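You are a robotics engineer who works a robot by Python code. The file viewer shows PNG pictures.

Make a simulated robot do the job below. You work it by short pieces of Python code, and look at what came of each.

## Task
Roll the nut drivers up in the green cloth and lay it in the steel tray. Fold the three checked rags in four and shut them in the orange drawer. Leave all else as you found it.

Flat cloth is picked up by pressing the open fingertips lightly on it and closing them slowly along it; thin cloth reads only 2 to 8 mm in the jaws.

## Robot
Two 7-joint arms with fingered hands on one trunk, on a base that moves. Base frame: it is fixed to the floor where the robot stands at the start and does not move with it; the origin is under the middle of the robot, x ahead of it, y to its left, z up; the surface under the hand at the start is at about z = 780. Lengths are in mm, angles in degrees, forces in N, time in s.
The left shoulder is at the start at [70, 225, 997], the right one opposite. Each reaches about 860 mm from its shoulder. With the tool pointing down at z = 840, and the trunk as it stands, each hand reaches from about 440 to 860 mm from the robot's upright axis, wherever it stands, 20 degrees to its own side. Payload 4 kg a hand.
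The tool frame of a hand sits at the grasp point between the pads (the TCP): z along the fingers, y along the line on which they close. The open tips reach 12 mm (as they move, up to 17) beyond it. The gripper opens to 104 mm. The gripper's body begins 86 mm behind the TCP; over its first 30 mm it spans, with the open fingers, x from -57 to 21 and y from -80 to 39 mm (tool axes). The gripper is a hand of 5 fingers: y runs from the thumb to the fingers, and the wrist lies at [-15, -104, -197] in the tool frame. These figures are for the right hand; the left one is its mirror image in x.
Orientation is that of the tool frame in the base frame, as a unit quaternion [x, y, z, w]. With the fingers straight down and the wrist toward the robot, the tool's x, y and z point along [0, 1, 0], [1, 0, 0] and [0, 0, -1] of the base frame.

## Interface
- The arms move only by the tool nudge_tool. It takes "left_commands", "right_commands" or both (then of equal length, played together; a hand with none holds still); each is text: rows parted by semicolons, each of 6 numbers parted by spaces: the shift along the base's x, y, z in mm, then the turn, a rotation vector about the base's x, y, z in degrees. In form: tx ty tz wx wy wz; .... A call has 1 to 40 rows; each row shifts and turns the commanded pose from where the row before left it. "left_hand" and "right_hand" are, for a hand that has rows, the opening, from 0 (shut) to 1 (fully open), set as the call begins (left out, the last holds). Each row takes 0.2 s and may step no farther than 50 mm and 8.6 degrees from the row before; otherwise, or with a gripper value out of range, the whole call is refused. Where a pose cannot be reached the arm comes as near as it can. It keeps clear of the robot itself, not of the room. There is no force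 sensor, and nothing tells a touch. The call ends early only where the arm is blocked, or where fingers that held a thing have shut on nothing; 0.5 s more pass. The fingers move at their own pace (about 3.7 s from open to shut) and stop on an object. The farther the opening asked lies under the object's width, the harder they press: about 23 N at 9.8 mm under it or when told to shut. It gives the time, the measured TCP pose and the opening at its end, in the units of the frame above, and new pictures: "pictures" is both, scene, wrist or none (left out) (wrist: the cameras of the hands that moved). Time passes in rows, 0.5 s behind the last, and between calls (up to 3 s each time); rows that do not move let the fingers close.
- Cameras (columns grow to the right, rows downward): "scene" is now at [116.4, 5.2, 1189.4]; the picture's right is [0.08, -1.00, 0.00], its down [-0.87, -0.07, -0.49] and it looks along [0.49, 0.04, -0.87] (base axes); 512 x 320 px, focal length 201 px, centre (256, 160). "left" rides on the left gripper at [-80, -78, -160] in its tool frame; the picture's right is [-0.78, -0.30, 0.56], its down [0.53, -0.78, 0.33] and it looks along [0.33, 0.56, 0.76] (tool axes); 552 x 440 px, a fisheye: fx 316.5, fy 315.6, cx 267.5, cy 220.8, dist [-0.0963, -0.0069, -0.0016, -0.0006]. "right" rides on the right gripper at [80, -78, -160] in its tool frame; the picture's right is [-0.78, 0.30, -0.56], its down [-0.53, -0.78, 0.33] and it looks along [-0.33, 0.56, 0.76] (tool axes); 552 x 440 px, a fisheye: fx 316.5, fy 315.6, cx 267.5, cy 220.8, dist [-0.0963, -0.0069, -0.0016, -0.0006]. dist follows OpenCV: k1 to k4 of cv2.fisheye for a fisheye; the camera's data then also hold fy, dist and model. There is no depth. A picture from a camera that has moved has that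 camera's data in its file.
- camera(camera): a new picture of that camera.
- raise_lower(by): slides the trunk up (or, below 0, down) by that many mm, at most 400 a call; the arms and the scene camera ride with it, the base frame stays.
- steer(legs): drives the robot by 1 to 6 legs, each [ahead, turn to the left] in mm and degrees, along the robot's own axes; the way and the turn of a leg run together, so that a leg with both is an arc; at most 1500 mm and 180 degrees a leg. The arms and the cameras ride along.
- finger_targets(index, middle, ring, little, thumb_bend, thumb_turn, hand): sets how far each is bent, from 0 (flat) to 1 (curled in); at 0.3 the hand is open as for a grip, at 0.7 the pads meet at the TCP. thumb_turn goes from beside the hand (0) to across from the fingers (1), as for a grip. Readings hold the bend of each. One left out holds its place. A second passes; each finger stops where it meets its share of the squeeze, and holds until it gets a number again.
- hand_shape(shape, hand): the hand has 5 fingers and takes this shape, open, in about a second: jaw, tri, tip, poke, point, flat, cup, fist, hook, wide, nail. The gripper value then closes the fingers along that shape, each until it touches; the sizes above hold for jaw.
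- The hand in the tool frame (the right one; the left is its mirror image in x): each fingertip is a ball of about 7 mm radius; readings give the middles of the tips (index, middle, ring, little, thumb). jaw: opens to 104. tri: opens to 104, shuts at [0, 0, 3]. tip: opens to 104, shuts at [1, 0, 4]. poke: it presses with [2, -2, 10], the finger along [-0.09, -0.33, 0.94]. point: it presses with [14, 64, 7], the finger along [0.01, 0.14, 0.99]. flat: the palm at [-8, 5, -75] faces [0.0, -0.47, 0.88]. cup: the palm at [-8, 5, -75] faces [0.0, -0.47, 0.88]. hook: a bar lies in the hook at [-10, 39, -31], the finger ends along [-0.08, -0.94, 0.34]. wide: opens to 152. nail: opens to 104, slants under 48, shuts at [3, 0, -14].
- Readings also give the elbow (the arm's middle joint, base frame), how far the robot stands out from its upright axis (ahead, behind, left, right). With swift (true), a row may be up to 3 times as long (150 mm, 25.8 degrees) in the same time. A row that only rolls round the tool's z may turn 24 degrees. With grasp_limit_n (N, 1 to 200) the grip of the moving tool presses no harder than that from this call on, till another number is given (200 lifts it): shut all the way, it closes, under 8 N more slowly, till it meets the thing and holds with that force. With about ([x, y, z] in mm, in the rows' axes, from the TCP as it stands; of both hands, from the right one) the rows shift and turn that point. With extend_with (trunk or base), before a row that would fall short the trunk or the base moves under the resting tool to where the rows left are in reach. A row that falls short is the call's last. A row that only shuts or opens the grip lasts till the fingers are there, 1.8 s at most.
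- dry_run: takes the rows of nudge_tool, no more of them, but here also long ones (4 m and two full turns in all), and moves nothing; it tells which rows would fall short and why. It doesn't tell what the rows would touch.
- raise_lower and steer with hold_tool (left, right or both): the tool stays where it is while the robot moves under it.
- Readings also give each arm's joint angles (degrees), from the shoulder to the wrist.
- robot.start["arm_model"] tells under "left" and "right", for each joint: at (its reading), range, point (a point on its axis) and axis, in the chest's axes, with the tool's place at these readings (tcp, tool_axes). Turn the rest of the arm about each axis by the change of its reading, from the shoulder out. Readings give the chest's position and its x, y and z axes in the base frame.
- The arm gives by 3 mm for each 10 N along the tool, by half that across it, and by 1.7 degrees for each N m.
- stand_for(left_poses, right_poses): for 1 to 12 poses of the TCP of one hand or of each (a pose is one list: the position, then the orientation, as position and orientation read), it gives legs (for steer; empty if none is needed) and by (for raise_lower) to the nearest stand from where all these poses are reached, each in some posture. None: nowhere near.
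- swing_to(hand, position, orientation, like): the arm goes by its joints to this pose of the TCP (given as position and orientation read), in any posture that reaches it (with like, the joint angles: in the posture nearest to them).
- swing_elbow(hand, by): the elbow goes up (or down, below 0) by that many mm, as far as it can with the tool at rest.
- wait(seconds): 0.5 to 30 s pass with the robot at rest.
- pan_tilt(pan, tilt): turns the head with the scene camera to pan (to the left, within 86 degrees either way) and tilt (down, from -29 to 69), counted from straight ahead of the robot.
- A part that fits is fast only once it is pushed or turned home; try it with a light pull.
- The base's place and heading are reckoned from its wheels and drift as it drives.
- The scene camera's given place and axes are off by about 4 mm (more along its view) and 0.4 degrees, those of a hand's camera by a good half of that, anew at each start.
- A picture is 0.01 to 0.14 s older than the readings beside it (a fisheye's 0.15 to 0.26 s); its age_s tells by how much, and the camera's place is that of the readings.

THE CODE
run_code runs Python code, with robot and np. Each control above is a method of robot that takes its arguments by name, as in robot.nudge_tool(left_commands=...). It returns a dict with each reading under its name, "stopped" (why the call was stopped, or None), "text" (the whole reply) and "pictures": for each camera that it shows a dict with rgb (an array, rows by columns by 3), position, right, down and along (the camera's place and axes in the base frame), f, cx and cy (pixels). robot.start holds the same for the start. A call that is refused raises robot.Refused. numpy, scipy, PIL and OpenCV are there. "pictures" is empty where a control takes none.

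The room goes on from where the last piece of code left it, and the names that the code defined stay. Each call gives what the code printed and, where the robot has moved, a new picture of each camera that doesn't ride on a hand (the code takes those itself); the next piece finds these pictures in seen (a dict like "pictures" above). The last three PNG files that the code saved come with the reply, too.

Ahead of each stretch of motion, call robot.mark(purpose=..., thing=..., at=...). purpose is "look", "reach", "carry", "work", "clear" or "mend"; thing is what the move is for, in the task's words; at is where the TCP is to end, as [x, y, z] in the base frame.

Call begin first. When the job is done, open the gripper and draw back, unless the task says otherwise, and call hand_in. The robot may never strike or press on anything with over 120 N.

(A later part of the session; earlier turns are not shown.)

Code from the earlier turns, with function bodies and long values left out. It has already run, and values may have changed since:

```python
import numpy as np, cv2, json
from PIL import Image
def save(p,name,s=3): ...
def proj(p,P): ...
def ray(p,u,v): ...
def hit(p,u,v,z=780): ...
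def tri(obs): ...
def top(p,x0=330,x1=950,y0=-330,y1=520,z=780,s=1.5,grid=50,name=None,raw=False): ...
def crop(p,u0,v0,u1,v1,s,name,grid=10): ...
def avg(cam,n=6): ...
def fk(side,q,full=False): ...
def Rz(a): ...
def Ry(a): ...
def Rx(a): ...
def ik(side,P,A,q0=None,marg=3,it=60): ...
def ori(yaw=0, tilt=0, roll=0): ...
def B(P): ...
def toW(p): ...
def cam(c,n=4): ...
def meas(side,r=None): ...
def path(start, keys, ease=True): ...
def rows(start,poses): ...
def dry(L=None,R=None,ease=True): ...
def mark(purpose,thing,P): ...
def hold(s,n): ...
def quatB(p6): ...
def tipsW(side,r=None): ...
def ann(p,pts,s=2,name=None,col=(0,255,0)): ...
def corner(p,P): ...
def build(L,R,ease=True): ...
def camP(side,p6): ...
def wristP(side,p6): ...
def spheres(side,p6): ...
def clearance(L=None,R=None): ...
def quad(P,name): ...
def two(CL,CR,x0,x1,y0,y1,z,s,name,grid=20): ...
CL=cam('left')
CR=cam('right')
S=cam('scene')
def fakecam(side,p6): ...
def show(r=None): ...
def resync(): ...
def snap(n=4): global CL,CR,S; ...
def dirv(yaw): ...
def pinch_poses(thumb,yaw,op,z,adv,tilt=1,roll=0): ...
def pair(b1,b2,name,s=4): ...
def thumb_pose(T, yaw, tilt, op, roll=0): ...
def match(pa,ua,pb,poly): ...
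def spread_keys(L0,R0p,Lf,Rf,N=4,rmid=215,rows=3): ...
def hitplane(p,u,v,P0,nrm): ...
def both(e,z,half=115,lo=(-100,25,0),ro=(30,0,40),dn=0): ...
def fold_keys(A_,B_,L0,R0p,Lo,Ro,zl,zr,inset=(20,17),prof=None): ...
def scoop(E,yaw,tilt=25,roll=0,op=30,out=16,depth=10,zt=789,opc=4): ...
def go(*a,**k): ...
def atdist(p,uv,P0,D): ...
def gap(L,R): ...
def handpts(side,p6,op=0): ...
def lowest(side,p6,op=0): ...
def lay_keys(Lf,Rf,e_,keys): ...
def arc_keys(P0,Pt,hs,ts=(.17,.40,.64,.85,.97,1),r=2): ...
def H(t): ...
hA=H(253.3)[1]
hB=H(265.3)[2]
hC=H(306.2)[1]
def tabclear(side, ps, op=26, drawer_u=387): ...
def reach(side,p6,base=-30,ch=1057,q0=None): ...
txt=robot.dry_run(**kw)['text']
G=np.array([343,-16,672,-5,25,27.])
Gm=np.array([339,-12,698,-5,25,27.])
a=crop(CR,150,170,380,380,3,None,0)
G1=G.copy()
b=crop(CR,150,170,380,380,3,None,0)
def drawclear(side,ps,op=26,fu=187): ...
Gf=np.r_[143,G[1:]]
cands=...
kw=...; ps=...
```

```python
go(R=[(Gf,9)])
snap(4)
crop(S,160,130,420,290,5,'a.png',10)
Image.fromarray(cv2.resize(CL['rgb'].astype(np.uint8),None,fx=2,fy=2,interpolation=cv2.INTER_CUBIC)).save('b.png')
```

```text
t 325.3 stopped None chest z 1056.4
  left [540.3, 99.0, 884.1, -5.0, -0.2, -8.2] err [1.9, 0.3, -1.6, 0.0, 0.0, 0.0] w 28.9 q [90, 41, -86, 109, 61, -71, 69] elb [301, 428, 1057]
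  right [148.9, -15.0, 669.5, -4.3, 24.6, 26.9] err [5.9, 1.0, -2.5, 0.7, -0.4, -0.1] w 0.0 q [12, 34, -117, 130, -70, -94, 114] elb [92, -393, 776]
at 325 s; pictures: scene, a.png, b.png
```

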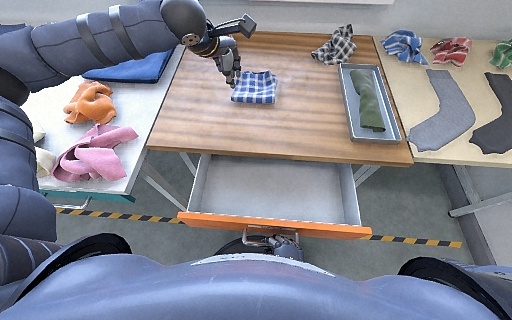

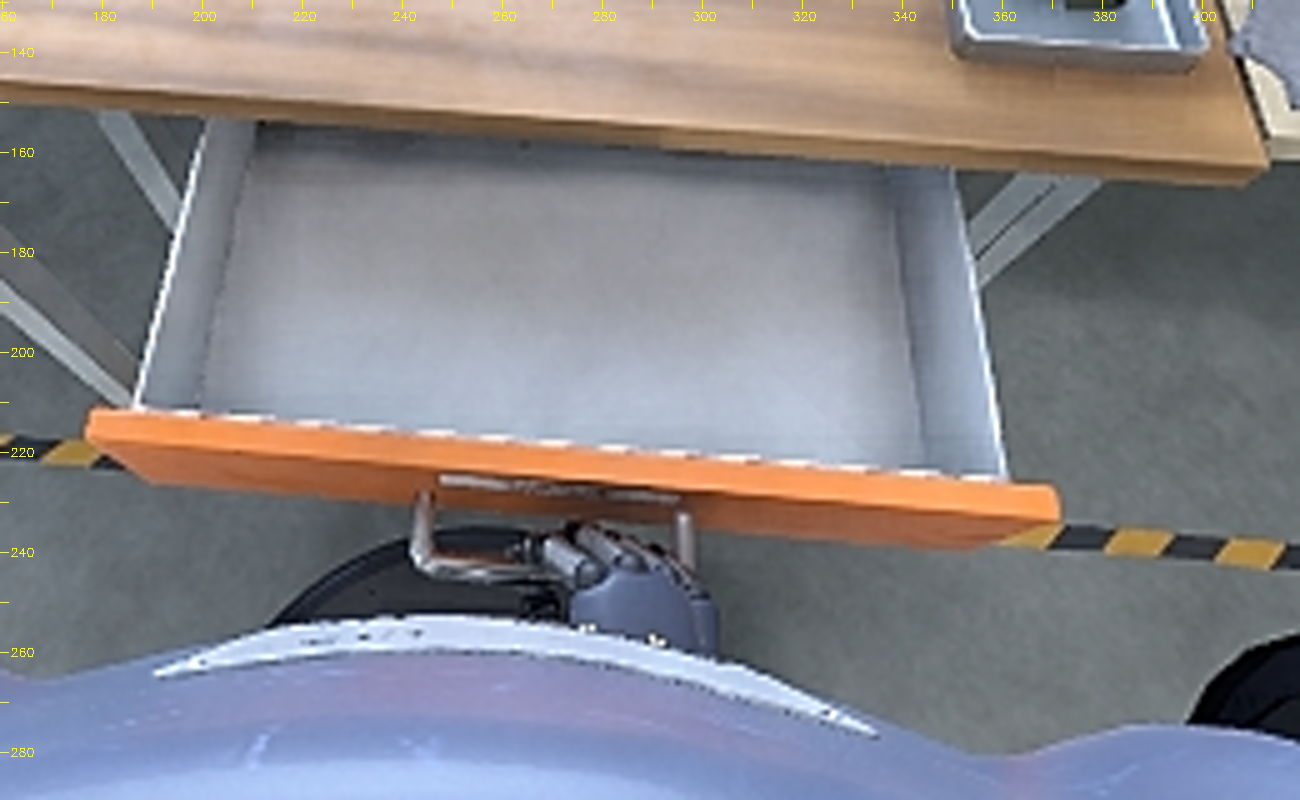

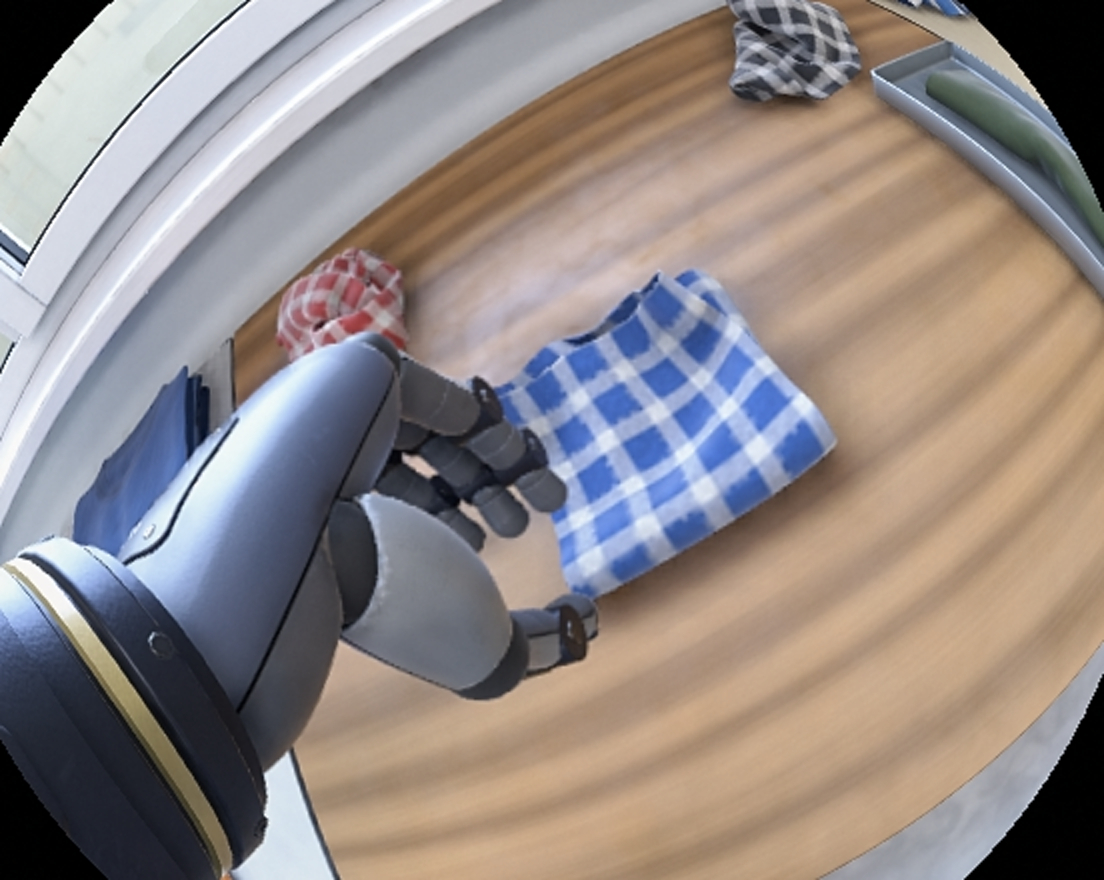

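```python
for z in (730,740):
    print(z,[hit(S,*uv,z).round().tolist() for uv in [(186,211),(201,153),(360,225),(350,163),(178,211.5),(371,227),(177,217),(371,233)]])
for z in (635,645,655):
    print(z,[hit(S,*uv,z).round().tolist() for uv in [(199,211),(211,154),(344,224),(337,163),(189,226),(352,239)]])
Image.fromarray(cv2.resize(CR['rgb'].astype(np.uint8),None,fx=2,fy=2,interpolation=cv2.INTER_CUBIC)).save('b.png')
```

```text
730 [[213.0, 197.0, 730.0], [389.0, 195.0, 730.0], [213.0, -246.0, 730.0], [390.0, -247.0, 730.0], [210.0, 217.0, 730.0], [211.0, -273.0, 730.0], [196.0, 216.0, 730.0], [196.0, -270.0, 730.0]]
740 [[211.0, 193.0, 740.0], [383.0, 192.0, 740.0], [211.0, -241.0, 740.0], [384.0, -242.0, 740.0], [208.0, 213.0, 740.0], [208.0, -267.0, 740.0], [194.0, 212.0, 740.0], [194.0, -264.0, 740.0]]
635 [[239.0, 192.0, 635.0], [442.0, 194.0, 635.0], [235.0, -245.0, 635.0], [442.0, -248.0, 635.0], [193.0, 212.0, 635.0], [194.0, -263.0, 635.0]]
645 [[236.0, 189.0, 645.0], [437.0, 191.0, 645.0], [233.0, -241.0, 645.0], [436.0, -244.0, 645.0], [191.0, 209.0, 645.0], [193.0, -258.0, 645.0]]
655 [[234.0, 186.0, 655.0], [431.0, 188.0, 655.0], [230.0, -237.0, 655.0], [430.0, -240.0, 655.0], [189.0, 205.0, 655.0], [191.0, -254.0, 655.0]]
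at 325 s; pictures: b.png
```

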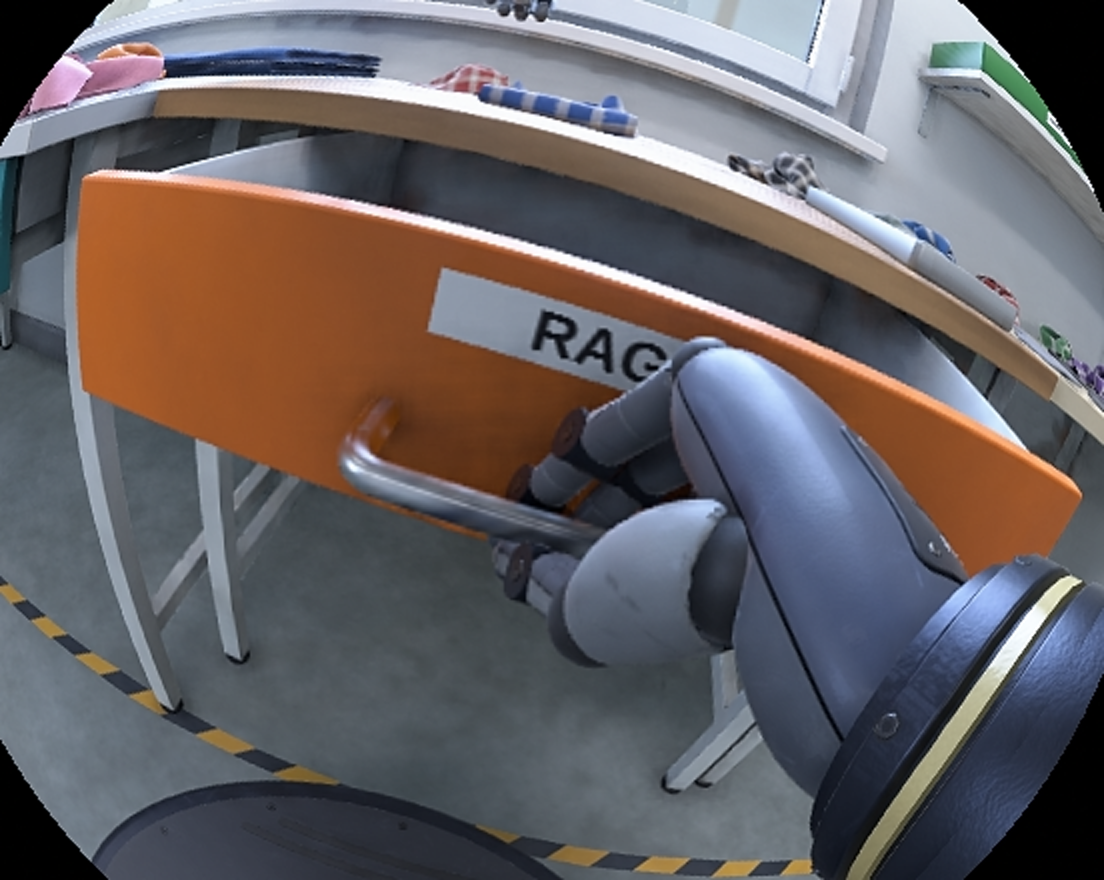

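```python
mark('clear','orange drawer handle',[430,-230,900])
Go=Gf.copy(); Go[0]=149
go(R=[(Go,4)],rh=28,quiet=True)
KR=[(np.array([144,-16,710,-5,28,27.]),2),(np.array([124,0,745,40,42,25.]),5),(np.array([140,40,792,72,52,8.]),5),(np.array([260,50,803,70,35,5.]),4),(np.array([335,0,840,50,5,12.]),4),(np.array([470,-170,900,20,5,25.]),6)]
ps,kw,mxs=build(None,KR); print(len(ps['right']),drawclear('right',ps['right'],28,191)); txt=robot.dry_run(**kw)['text']; print(txt[:300]); print(clearance(None,KR))
```

```text
41 [9, 12, 14, 18, 20, 19, 18, 17, 16, 16, 17, 20, 25, 31, 39, 46, 51, 55, 54, 47, 35, 27, 29, 40, 55, 62, 55, 50, 46, 46, 49, 54, 61, 68, 74, 81, 87, 92, 97, 101, 103]
Traceback (most recent call last):
  File "code149", line 5, in <module>
    ps,kw,mxs=build(None,KR); print(len(ps['right']),drawclear('right',ps['right'],28,191)); txt=robot.dry_run(**kw)['text']; print(txt[:300]); print(clearance(None,KR))
                                                                                                 ~~~~~~~~~~~~~^^^^^^
Refused: the rows must be a list of 1 to 40 entries
at 327 s; pictures: scene
```

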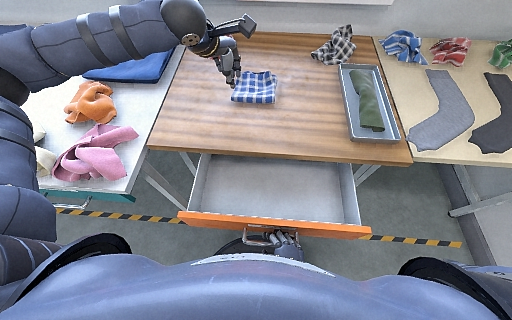

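```python
KR=[(np.array([144,-16,710,-5,28,27.]),3),(np.array([124,0,745,40,42,25.]),7),(np.array([140,40,792,68,50,10.]),5),(np.array([260,50,803,68,35,6.]),3),(np.array([335,0,840,50,5,12.]),5),(np.array([470,-170,900,20,5,25.]),7)]
ps,kw,mxs=build(None,KR); print(len(ps['right']),drawclear('right',ps['right'],28,191)); txt=robot.dry_run(**kw)['text']; print(txt[:300]); print(clearance(None,KR))
if txt.startswith('every row') and min(clearance(None,KR))>30:
    go(R=KR); snap(4)
    two(S,CR,480,760,-100,200,795,3,'b.png')
```

```text
38 [9, 10, 12, 14, 17, 19, 20, 19, 18, 17, 16, 16, 17, 20, 27, 37, 46, 52, 55, 42, 28, 35, 54, 61, 53, 49, 46, 46, 49, 55, 62, 69, 77, 84, 90, 96, 100, 103]
right hand would fall short: row 20 (row 20: joint 4 at its end (1 is at the shoulder); short by 9.0 mm and 1.0 degrees; another posture of the arm reaches the last pose; with extend_with the robot looks for a place from which the rows are in reach)
right fingertips at the last pose, as now bent (ba
[383, 379, 375, 373, 372, 371, 370, 369, 367, 365, 363, 360, 356, 350, 343, 335, 327, 319, 312, 294, 260, 222, 194, 176, 162, 149, 139, 130, 122, 116, 115, 120, 132, 149, 168, 186, 196, 202]
at 327 s; pictures: scene
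```

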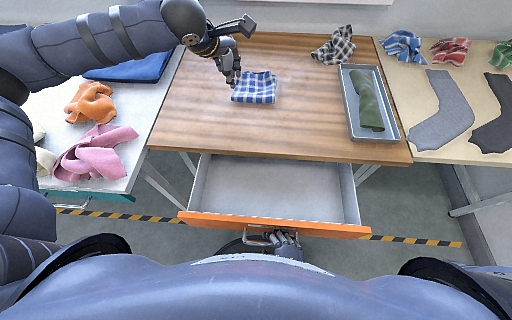

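```python
KR=[(np.array([144,-16,710,-5,28,27.]),3),(np.array([124,10,745,40,42,25.]),7),(np.array([140,65,790,68,50,10.]),5),(np.array([260,75,800,68,35,6.]),3),(np.array([335,10,840,50,5,12.]),5),(np.array([470,-170,900,20,5,25.]),7)]
ps,kw,mxs=build(None,KR); print(len(ps['right']),drawclear('right',ps['right'],28,191)); txt=robot.dry_run(**kw)['text']; print(txt[:300]); print(min(clearance(None,KR)))
if txt.startswith('every row') and min(clearance(None,KR))>30:
    go(R=KR); snap(4)
    two(S,CR,480,760,-100,200,795,3,'b.png')
```

```text
38 [9, 10, 12, 14, 17, 19, 20, 19, 18, 17, 16, 16, 17, 20, 27, 36, 45, 51, 54, 40, 25, 32, 52, 59, 51, 48, 45, 45, 49, 55, 62, 70, 77, 84, 91, 96, 100, 103]
right hand would fall short: row 20, 21, 22, 23, 24, 25, 26, 27, 28, 29, 30, 31, 32, 33, 34, 35, 36, 37, 38 (row 20: the arm would meet the robot's body; short by 13.0 mm and 1.0 degrees; another posture of the arm reaches the last pose; with extend_with the robot looks for a place from which the ro
112
at 327 s; pictures: scene
```

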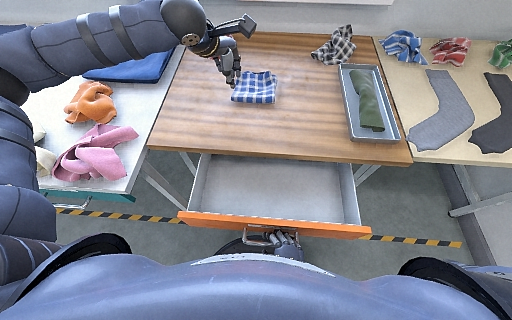

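```python
ok=None
for v3,t3,v4,t4,z3 in [(40,55,55,42,788),(40,52,60,35,790),(30,58,50,45,788),(20,58,40,48,788)]:
    KR=[(np.array([144,-16,710,-5,28,27.]),3),(np.array([124,0,745,40,43,25.]),7),(np.array([142,v3,z3,72,t3,8.]),6),(np.array([260,v4,798,70,t4,5.]),4),(np.array([340,20,836,50,8,10.]),6),(np.array([470,-170,900,20,5,25.]),7)]
    ps,kw,mxs=build(None,KR); txt=robot.dry_run(**kw)['text'] if len(ps['right'])<=40 else 'long'
    print(v3,t3,len(ps['right']),min(drawclear('right',ps['right'][3:],28,191)),txt[:150])
    if txt.startswith('every row') and ok is None: ok=KR
if ok:
    go(R=ok); snap(4)
    two(S,CR,480,760,-100,200,795,3,'b.png')
```

```text
40 55 35 16 every row is in reach
right fingertips at the last pose, as now bent (base frame): [[512.0, -33.0, 900.0], [518.0, -48.0, 894.0], [529.0, -59.0, 890.0
40 52 35 17 every row is in reach
right fingertips at the last pose, as now bent (base frame): [[512.0, -33.0, 901.0], [518.0, -48.0, 894.0], [529.0, -59.0, 890.0
30 58 38 16 every row is in reach
right fingertips at the last pose, as now bent (base frame): [[512.0, -33.0, 900.0], [518.0, -48.0, 894.0], [529.0, -59.0, 890.0
20 58 38 16 every row is in reach
right fingertips at the last pose, as now bent (base frame): [[512.0, -33.0, 900.0], [518.0, -48.0, 894.0], [530.0, -59.0, 890.0
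t 334.1 stopped None chest z 1057.1
  left [539.0, 98.7, 885.4, -5.0, -0.2, -8.2] err [0.6, 0.0, -0.3, 0.0, 0.0, 0.0] w 28.9 q [89, 41, -85, 109, 61, -71, 69] elb [301, 428, 1056]
  right [469.9, -170.6, 899.9, 20.2, 5.0, 25.1] err [-0.1, -0.6, -0.1, 0.2, -0.0, 0.1] w 27.4 q [129, 63, -135, 119, 98, -26, 37] elb [178, -512, 1147]
at 334 s; pictures: scene, b.png
```

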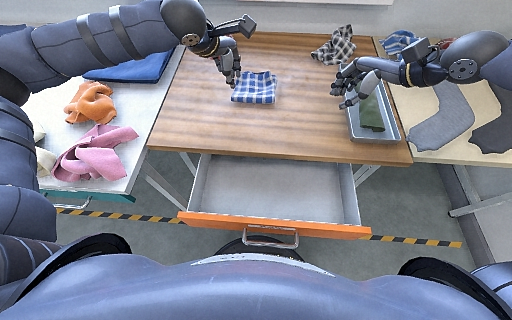

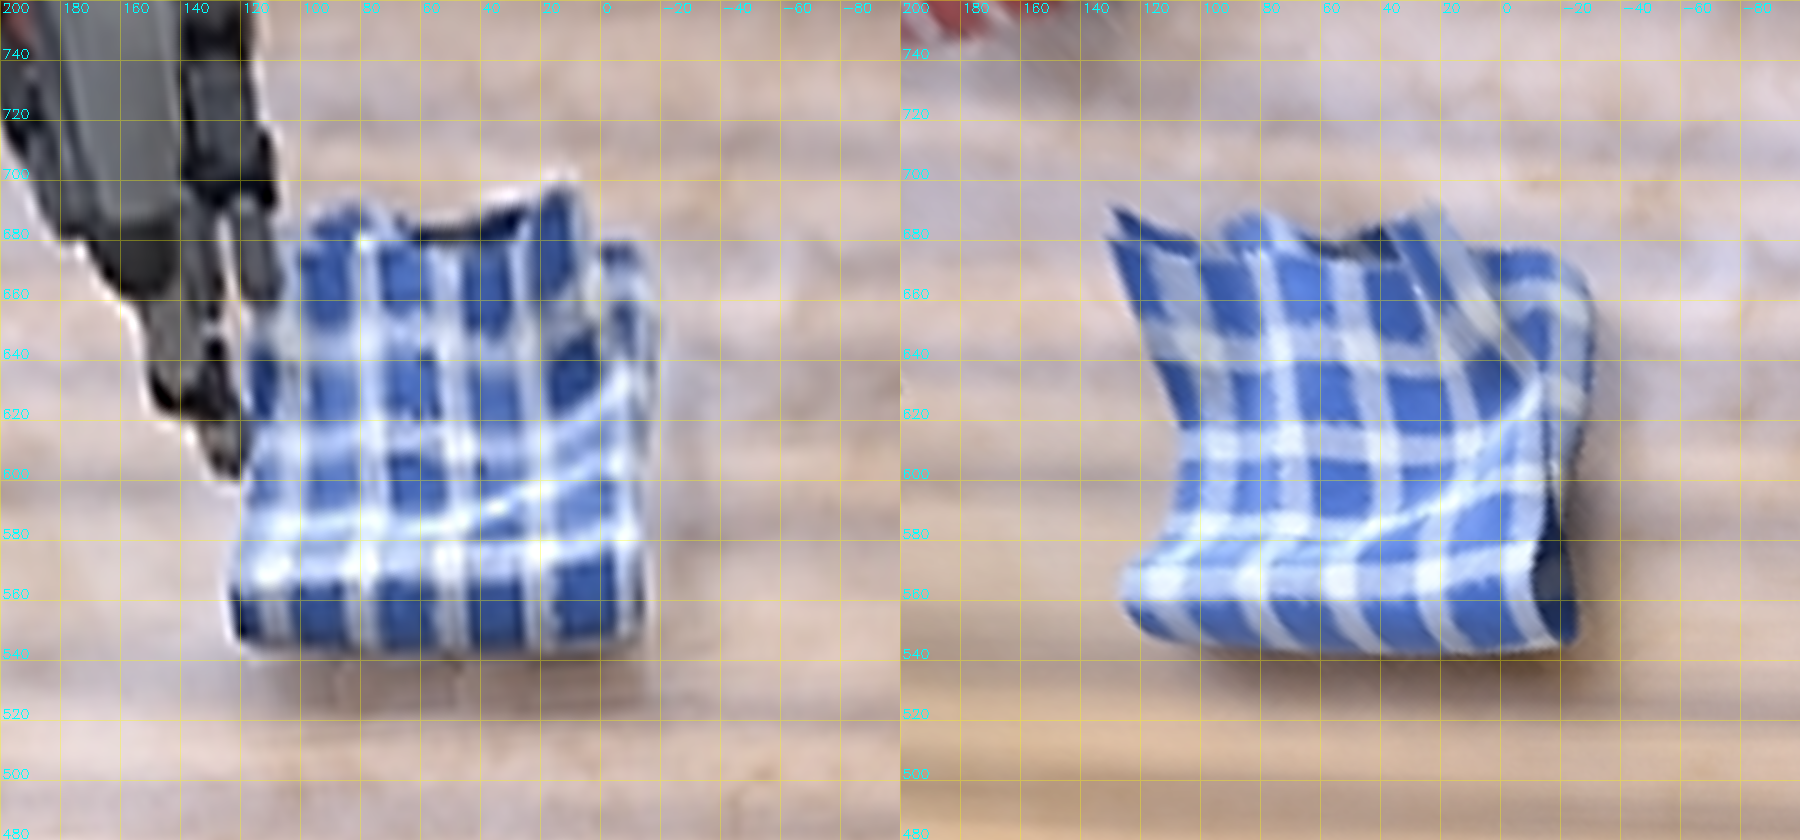

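```python
P1,P2=pinch_poses((530,52),0,46,794.5,19,tilt=5)
Pa=P1.copy(); Pa[2]=835
def place_keys(vfree,u=293,yaw=-90,zf=642):
    # the free end lands at vfree, the hand draws toward +v
    return [(np.array([u,vfree+8,zf+135,yaw,5,0.]),4),(np.array([u,vfree+35,zf+105,yaw,8,0.]),2),(np.array([u,vfree+80,zf+62,yaw,14,0.]),3),(np.array([u,vfree+112,zf+30,yaw,20,0.]),3),(np.array([u,vfree+118,zf+22,yaw,20,0.]),1)]
for vf in (-228,-200):
    K=[(np.array([590,45,925,-15,0,0.]),5),(np.array([420,-90,935,-70,0,0.]),8),(np.array([295,vf+8,890,-90,0,0.]),5)]+place_keys(vf)
    ps,kw,mxs=build(K,None); print(len(ps['left']),drawclear('left',ps['left'],6,191)); print(robot.dry_run(**kw)['text'][:330]); print(clearance(K,None))
```

```text
31 [99, 109, 119, 128, 134, 136, 138, 139, 141, 142, 143, 143, 144, 141, 134, 128, 123, 114, 95, 70, 44, 32, 23, 27, 23, 23, 23, 22, 16, 6, -1]
every row is in reach
left fingertips at the last pose, as now bent (base frame): [[311.0, -58.0, 667.0], [327.0, -54.0, 667.0], [343.0, -50.0, 670.0], [356.0, -43.0, 682.0], [307.0, -17.0, 653.0]]
[196, 187, 178, 170, 162, 152, 140, 130, 116, 90, 66, 49, 40, 23, 13, 11, 15, 20, 32, 45, 66, 81, 91, 107, 124, 142, 158, 172, 186, 197, 206]
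31 [99, 109, 119, 128, 134, 136, 138, 139, 141, 142, 143, 143, 144, 141, 134, 128, 123, 114, 95, 70, 44, 32, 31, 27, 23, 23, 23, 22, 16, 6, -1]
every row is in reach
left fingertips at the last pose, as now bent (base frame): [[304.0, -31.0, 667.0], [320.0, -26.0, 667.0], [336.0, -22.0, 670.0], [350.0, -15.0, 682.0], [300.0, 10.0, 653.0]]
[196, 187, 178, 170, 162, 152, 140, 128, 114, 87, 64, 48, 40, 27, 20, 23, 31, 36, 47, 66, 79, 90, 102, 119, 135, 152, 168, 183, 198, 210, 219]
at 334 s; pictures: scene
```

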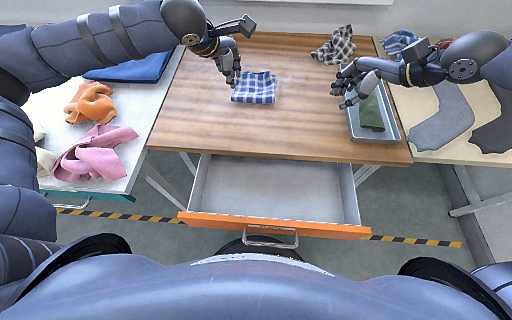

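```python
Rb=np.array([700,-190,900,5,15,10.])
print(reach('right',Rb)); dry([(Pa,4),(P1,4)],[(Rb,8)])
mark('reach','blue checked rag, folded',P2[:3])
go([(Pa,4),(P1,4)],[(Rb,8)],lh=46,rh=44)
print(tipsW('left').round(1))
P2[2]=794
go([(P2,7),(P2,2)],lh=0,ease=False,grasp_limit_n=14)
snap(4); print(tipsW('left').round(1))
pair((130,130,430,400),(100,60,400,330),'a.png',s=3)
```

```text
(np.float64(0.0), [117.0, 33.0, -136.0, 80.0, 76.0, -20.0, 64.0], [301.0, -391.0, 1173.0])
{'left': array([22. ,  3.7]), 'right': array([37.3,  4. ])}
every row is in reach
left fingertips at the last pose, as now bent (base frame): [[554.0, 186.0, 792.0], [550.0, 202.0, 792.0], [547.0, 218.0, 795.0], [543.0, 232.0, 808.0], [511.0, 181.0, 789.0]]
right fingertips at the last pose, as now bent (base frame): [[743.0, -2.0, 902.0], [750.0, -17.0, 899.0], [755.0, -33.0, 900.0], [760.0, -49.0, 911.0], [706.0, -21.0, 891.0]]
t 336.1 stopped None chest z 1056.4
  left [560.9, 51.7, 794.4, -0.1, 4.9, -0.1] err [0.4, -0.3, -0.1, -0.1, -0.1, -0.1] w 45.5 q [83, 27, -95, 102, 41, -75, 83] elb [341, 359, 1019]
  right [700.9, -190.3, 898.8, 5.0, 14.9, 10.1] err [0.9, -0.3, -1.2, 0.0, -0.1, 0.1] w 41.4 q [110, 38, -122, 81, 72, -28, 59] elb [302, -413, 1137]
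[[590.2  44.9 793.1]
 [591.3  63.  793.7]
 [591.4  79.7 795.7]
 [592.7  93.9 808.6]
 [530.3  51.1 789.1]]
t 338.3 stopped None chest z 1056.4
  left [580.2, 50.7, 794.8, -0.1, 5.0, -0.1] err [0.7, -1.3, 0.8, -0.1, 0.0, -0.1] w 0.0 q [83, 26, -94, 97, 41, -73, 80] elb [343, 352, 1018]
  right [700.3, -189.9, 899.4, 4.8, 15.1, 10.3] err [0.3, 0.1, -0.6, -0.2, 0.1, 0.3] w 41.4 q [110, 38, -122, 81, 71, -28, 60] elb [302, -413, 1137]
[[584.6  45.7 791.1]
 [585.3  62.4 789.9]
 [580.8  79.3 795.3]
 [581.9  92.5 806.6]
 [568.5  50.5 789.7]]
at 339 s; pictures: scene, a.png
```

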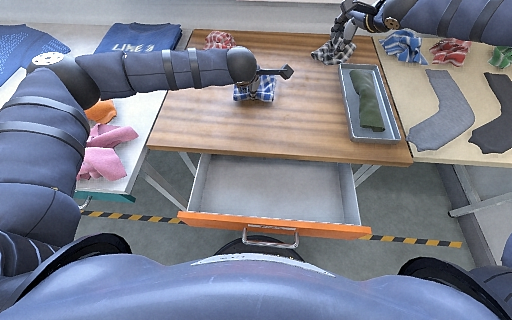

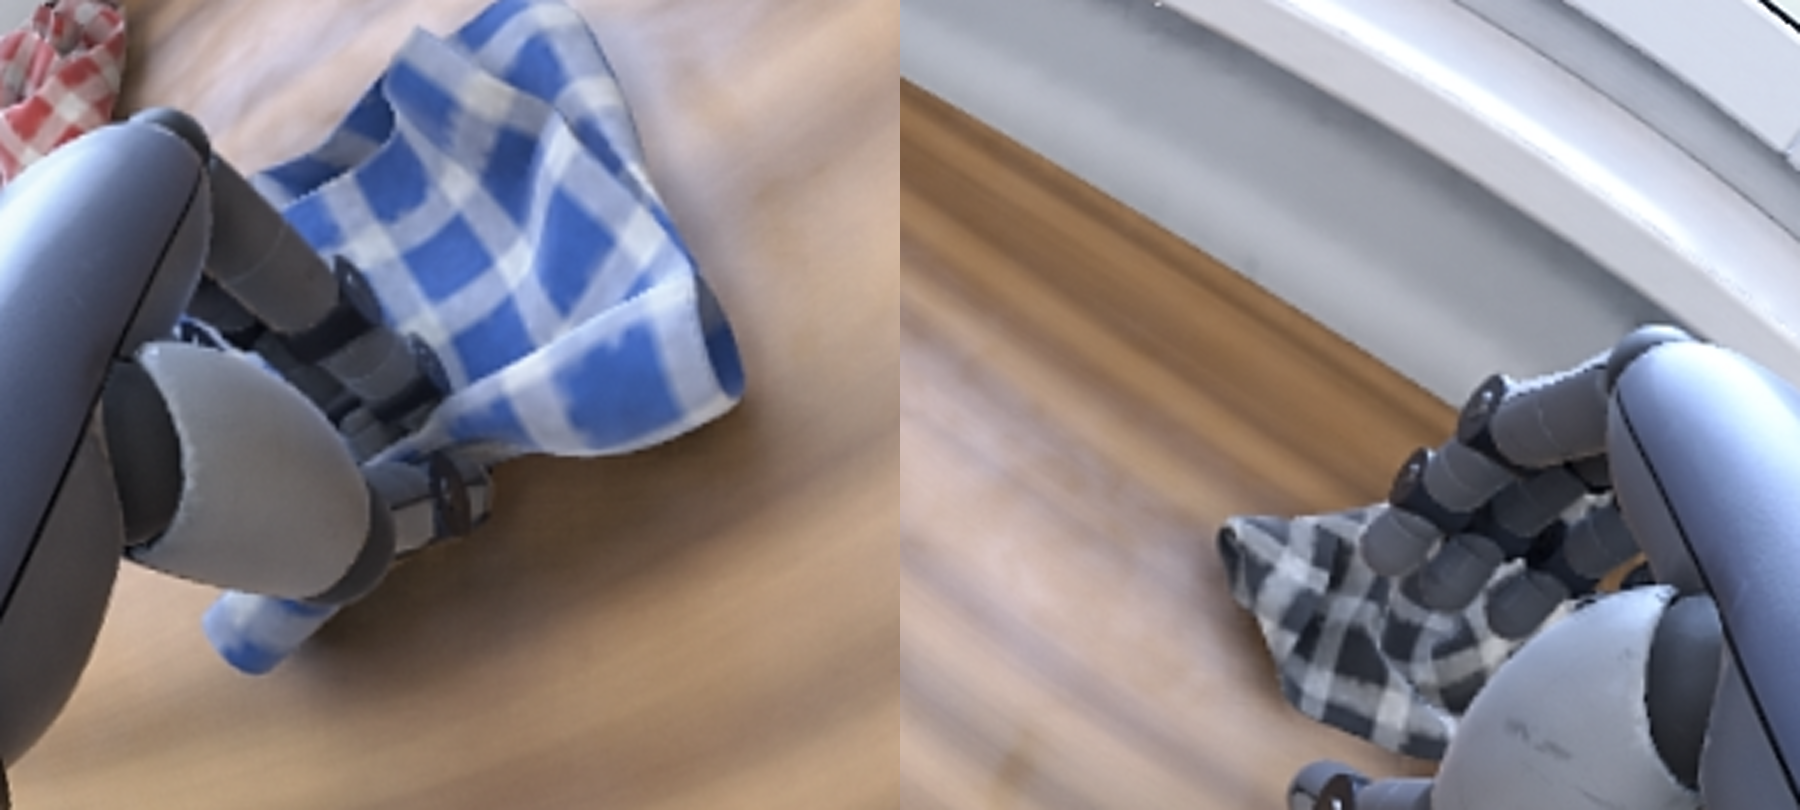

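```python
mark('carry','blue checked rag, folded',[293,-105,665])
K=[(np.array([595,50,850,-3,12,0.]),3),(np.array([590,35,915,-20,10,0.]),4),(np.array([430,-90,925,-68,8,0.]),8),(np.array([295,-205,885,-90,8,0.]),6)]
dry(K,None); print(clearance(K,None))
go(K)
snap(4)
Image.fromarray(cv2.resize(CL['rgb'].astype(np.uint8),None,fx=2,fy=2,interpolation=cv2.INTER_CUBIC)).save('b.png')
crop(S,240,90,440,250,5,'a.png',10)
```

```text
{'left': array([37.3,  6.6])}
every row is in reach
left fingertips at the last pose, as now bent (base frame): [[335.0, -134.0, 880.0], [348.0, -130.0, 880.0], [364.0, -121.0, 885.0], [377.0, -118.0, 897.0], [334.0, -118.0, 879.0]]
[120, 115, 111, 109, 112, 118, 125, 132, 119, 104, 90, 80, 76, 78, 84, 97, 119, 139, 155, 171, 181]
t 343.5 stopped None chest z 1056.7
  left [295.6, -205.4, 884.3, -89.9, 7.9, -0.0] err [0.6, -0.4, -0.7, 0.1, -0.1, -0.0] w 0.0 q [90, 4, -89, 109, 76, -48, 20] elb [372, 230, 1058]
  right [700.6, -189.7, 899.3, 5.0, 15.0, 10.2] err [0.6, 0.3, -0.7, 0.0, 0.0, 0.2] w 41.4 q [110, 38, -123, 81, 72, -27, 60] elb [302, -412, 1140]
at 344 s; pictures: scene, b.png, a.png
```

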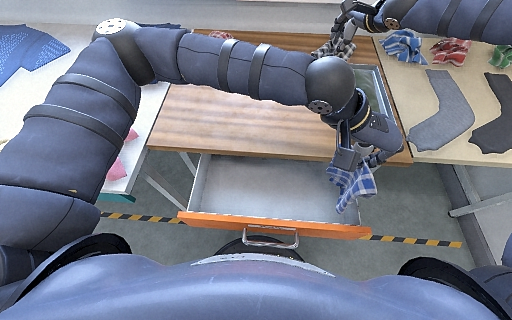

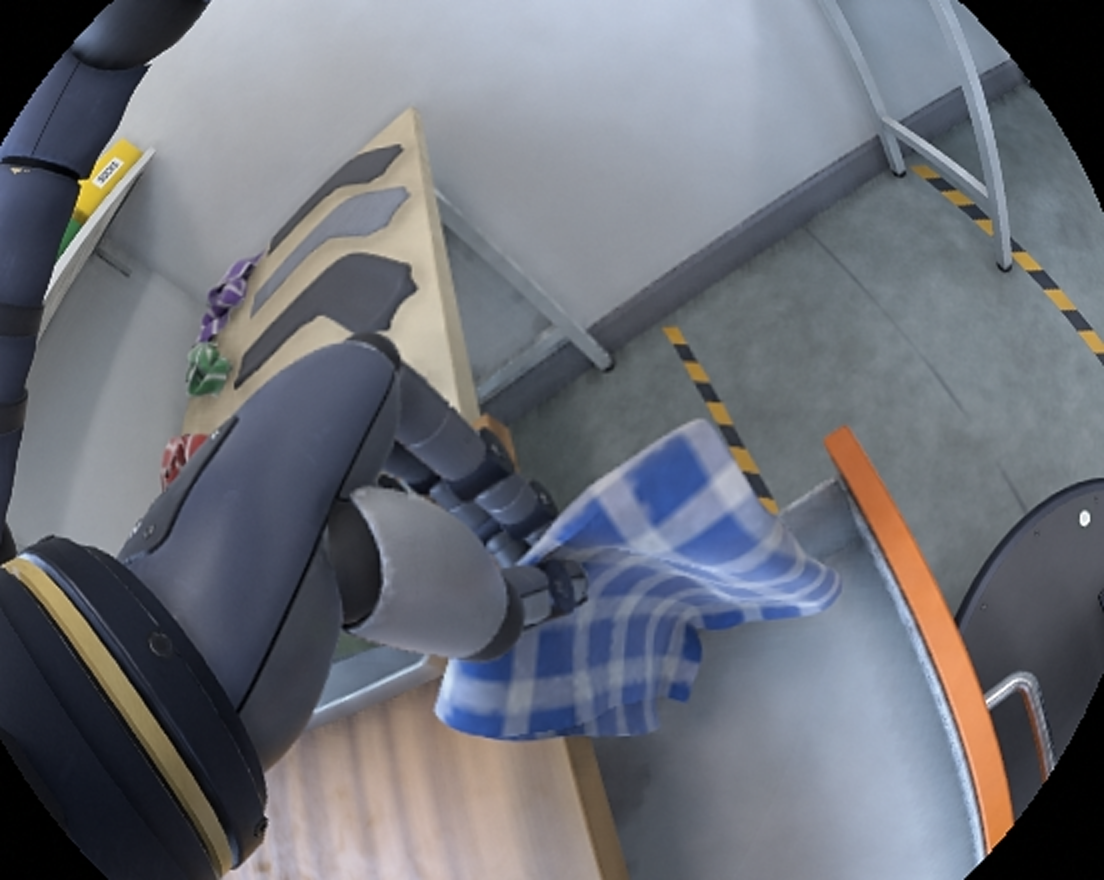

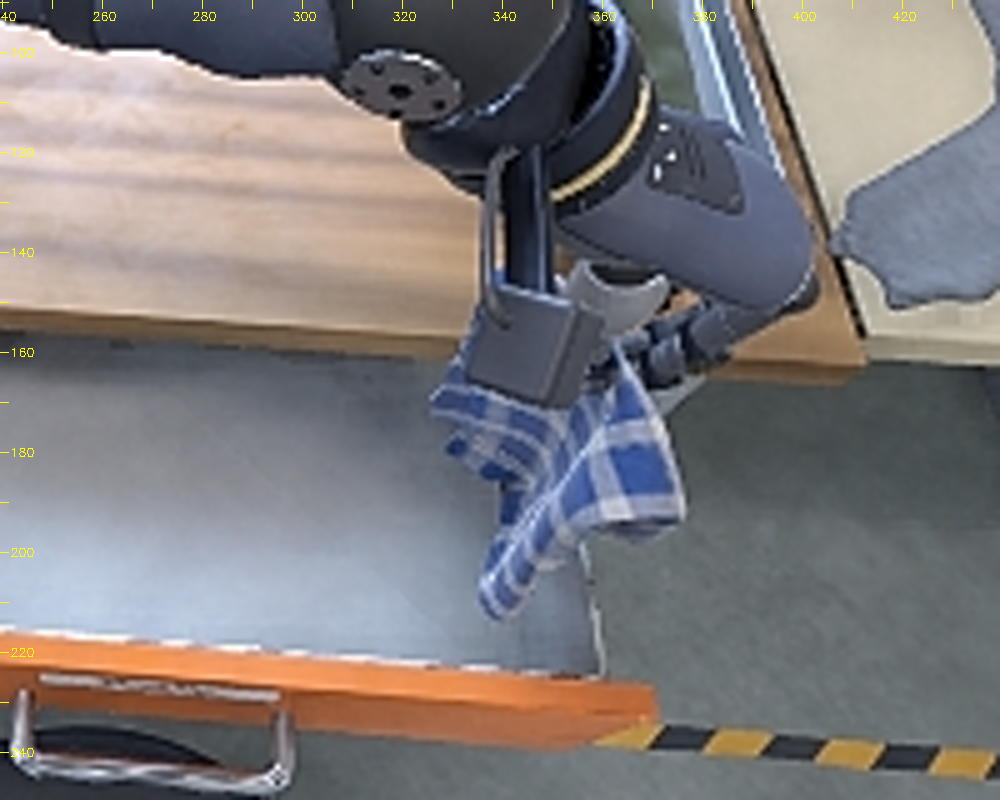

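```python
for n,a,b in [('near bottom',(420,291),(339,213)),('far bottom',(343,349),(329,179)),('far top',(220,355),(326,171)),('near top',(353,211),(376,193)),('mid bottom',(348,315),(340,187))]:
    print(n,tri([(CL,*a),(S,*b)]))
Image.fromarray(cv2.resize(CR['rgb'].astype(np.uint8),None,fx=2,fy=2,interpolation=cv2.INTER_CUBIC)).save('b.png')
crop(CL,200,190,440,390,4.5,'a.png',20)
```

```text
near bottom (array([ 225.1, -184. ,  774.2]), array([3.3, 3.3]))
far bottom (array([ 314.2, -173.2,  763.2]), array([4.8, 4.8]))
far top (array([ 173.7,  -69.2, 1080. ]), array([15., 15.]))
near top (array([ 230.3, -201.5,  903.8]), array([0.5, 0.5]))
mid bottom (array([ 297.1, -202. ,  760.8]), array([5.2, 5.2]))
at 344 s; pictures: b.png, a.png
```

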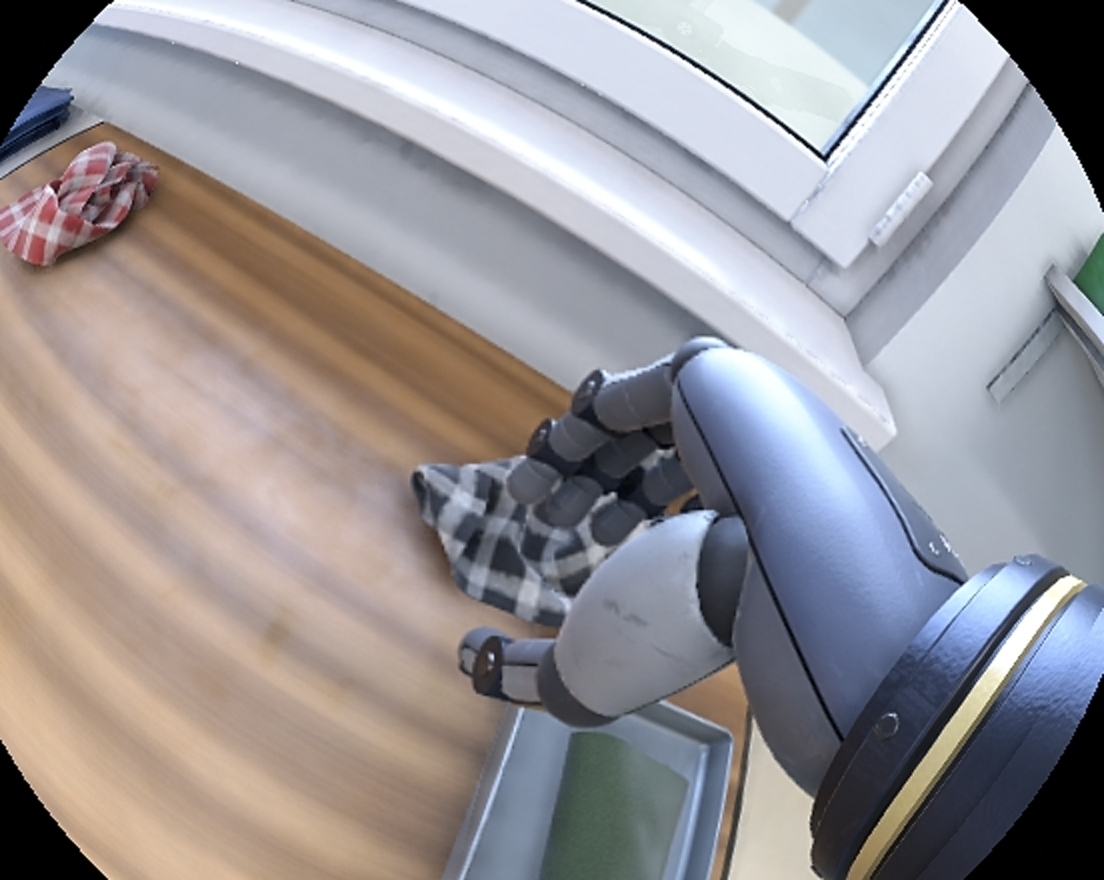

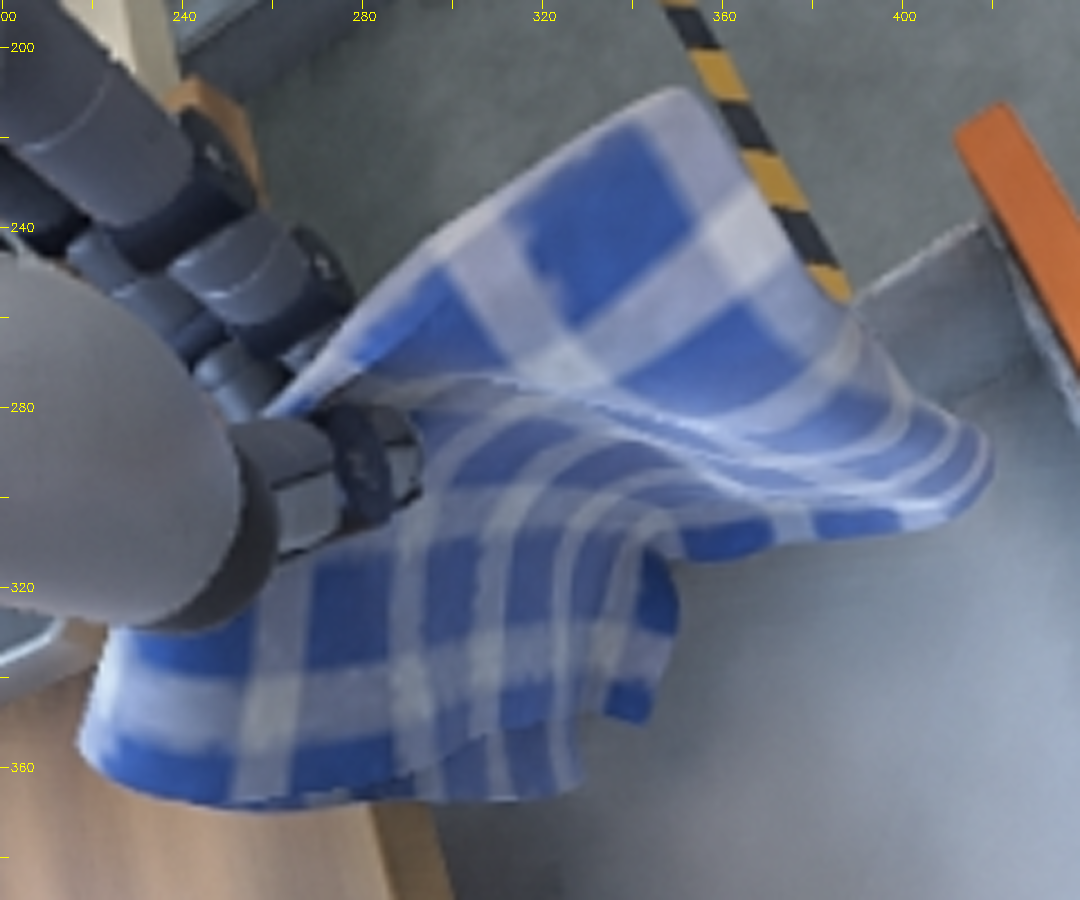

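```python
u=297; zf=642
K=[(np.array([u,-120,830,-90,0,0.]),4),(np.array([u,-88,zf+135,-90,-8,0.]),3),(np.array([u,-108,zf+108,-90,-12,0.]),2),(np.array([u,-150,zf+70,-90,-14,0.]),3),(np.array([u,-180,zf+38,-90,-8,0.]),3),(np.array([u,-186,zf+28,-90,-6,0.]),1)]
ps,kw,mxs=build(K,None); print(drawclear('left',ps['left'],26,191)); txt=robot.dry_run(**kw)['text']; print(txt[:200])
if txt.startswith('every'):
    go(K); snap(4)
    crop(CL,140,140,480,440,3,'a.png',20); crop(S,240,130,400,250,6,'b.png',10)
```

```text
[103, 90, 76, 63, 48, 34, 27, 27, 20, 19, 19, 19, 18, 12, 5, 0]
every row is in reach
left fingertips at the last pose, as now bent (base frame): [[332.0, -115.0, 664.0], [345.0, -109.0, 665.0], [361.0, -102.0, 669.0], [375.0, -102.0, 681.0], [330.0, -99.0, 667.0]
t 348.0 stopped None chest z 1056.5
  left [297.3, -186.7, 671.3, -90.1, -5.9, 0.0] err [0.3, -0.7, 1.3, -0.1, 0.1, 0.0] w 0.0 q [68, -1, -102, 95, 61, -51, 12] elb [346, 201, 932]
  right [700.2, -189.5, 899.7, 5.0, 15.1, 10.1] err [0.2, 0.5, -0.3, 0.0, 0.1, 0.1] w 41.4 q [110, 38, -123, 81, 72, -27, 60] elb [302, -412, 1140]
at 348 s; pictures: scene, a.png, b.png
```

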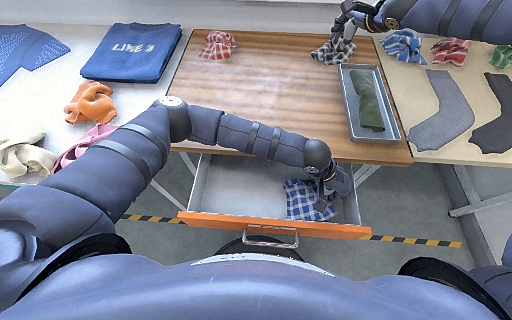

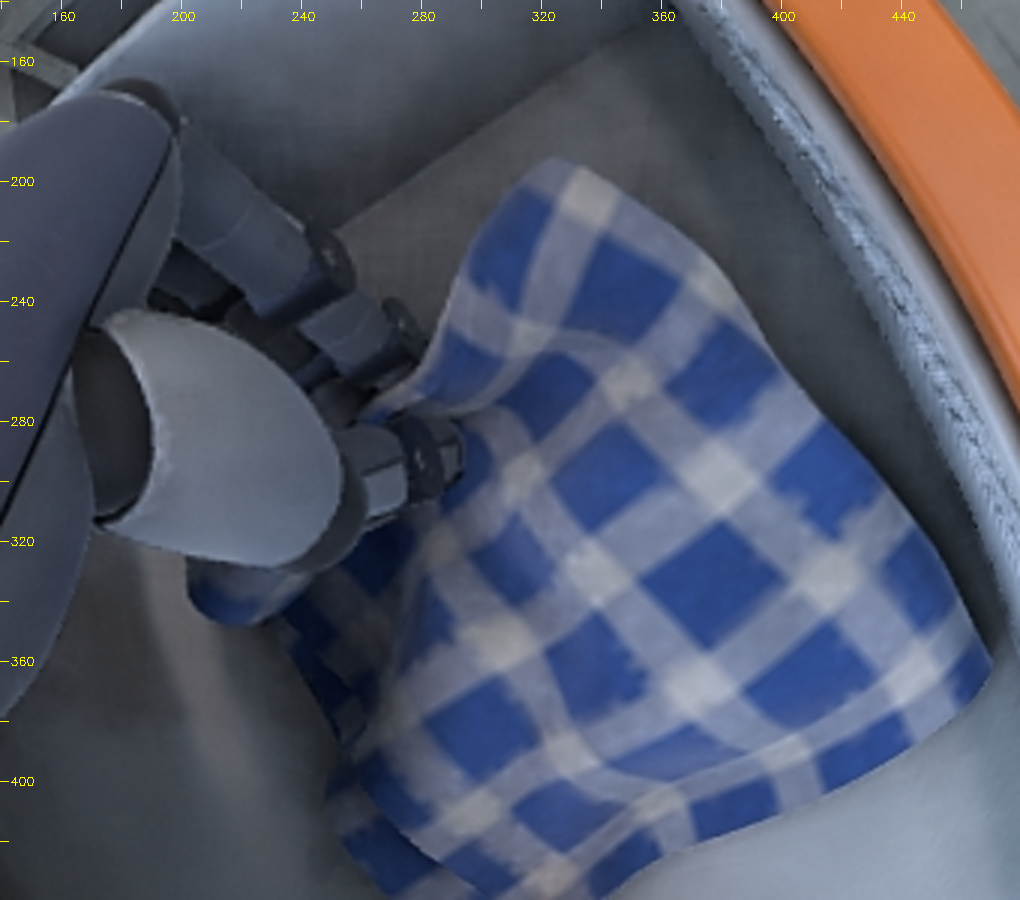

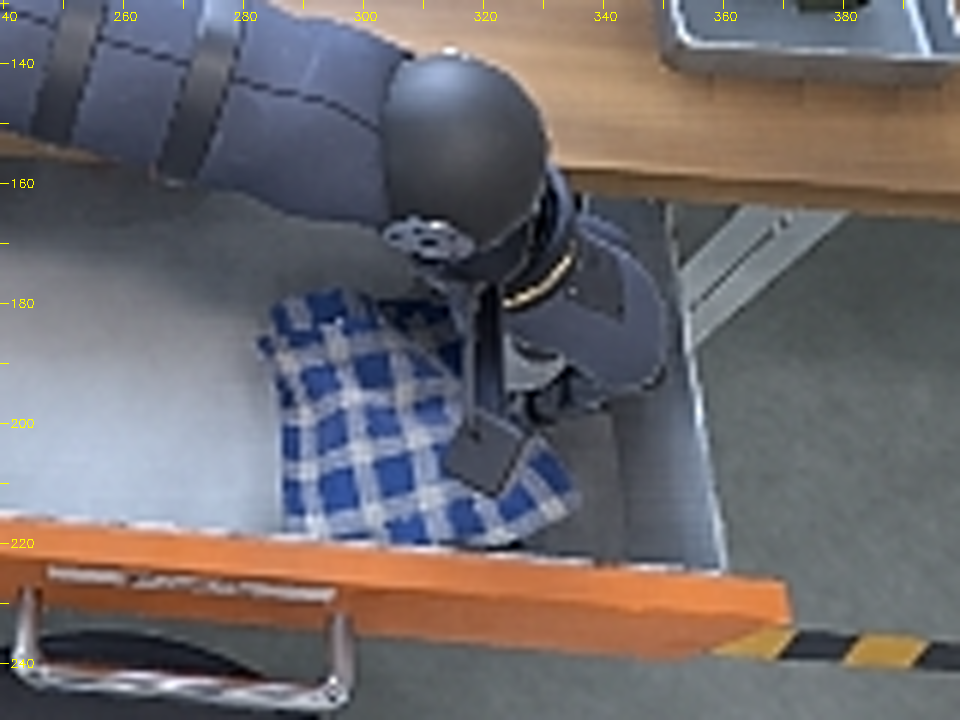

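```python
mark('clear','blue checked rag',[400,50,900])
K=[(np.array([u,-186,zf+32,-90,3,0.]),6),(np.array([u-3,-188,zf+75,-90,5,0.]),3),(np.array([u,-160,830,-88,5,0.]),4),(np.array([430,0,900,-60,5,0.]),6)]
ps,kw,mxs=build(K,None); print(drawclear('left',ps['left'],36,191)); txt=robot.dry_run(**kw)['text']; print(txt[:200])
if txt.startswith('every'):
    go(K,lh=36); snap(4)
    top(S,200,460,-270,60,z=655,s=3,grid=20,name='a.png')
    Image.fromarray(cv2.resize(CL['rgb'].astype(np.uint8),None,fx=2,fy=2,interpolation=cv2.INTER_CUBIC)).save('b.png')
```

```text
[-1, 0, 0, 1, 2, 3, 3, 2, 14, 22, 29, 46, 64, 71, 77, 85, 94, 102, 107]
every row is in reach
left fingertips at the last pose, as now bent (base frame): [[416.0, 94.0, 895.0], [429.0, 108.0, 895.0], [438.0, 123.0, 899.0], [449.0, 132.0, 912.0], [409.0, 109.0, 896.0]]
t 352.5 stopped None chest z 1056.4
  left [431.0, 0.0, 899.5, -60.0, 5.2, -0.3] err [1.0, 0.0, -0.5, -0.0, 0.2, -0.3] w 36.6 q [85, 38, -79, 119, 75, -60, 24] elb [313, 413, 1038]
  right [700.6, -189.9, 899.3, 4.9, 15.0, 10.2] err [0.6, 0.1, -0.7, -0.1, 0.0, 0.2] w 41.4 q [110, 38, -123, 81, 72, -27, 60] elb [302, -412, 1140]
at 353 s; pictures: scene, a.png, b.png
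```

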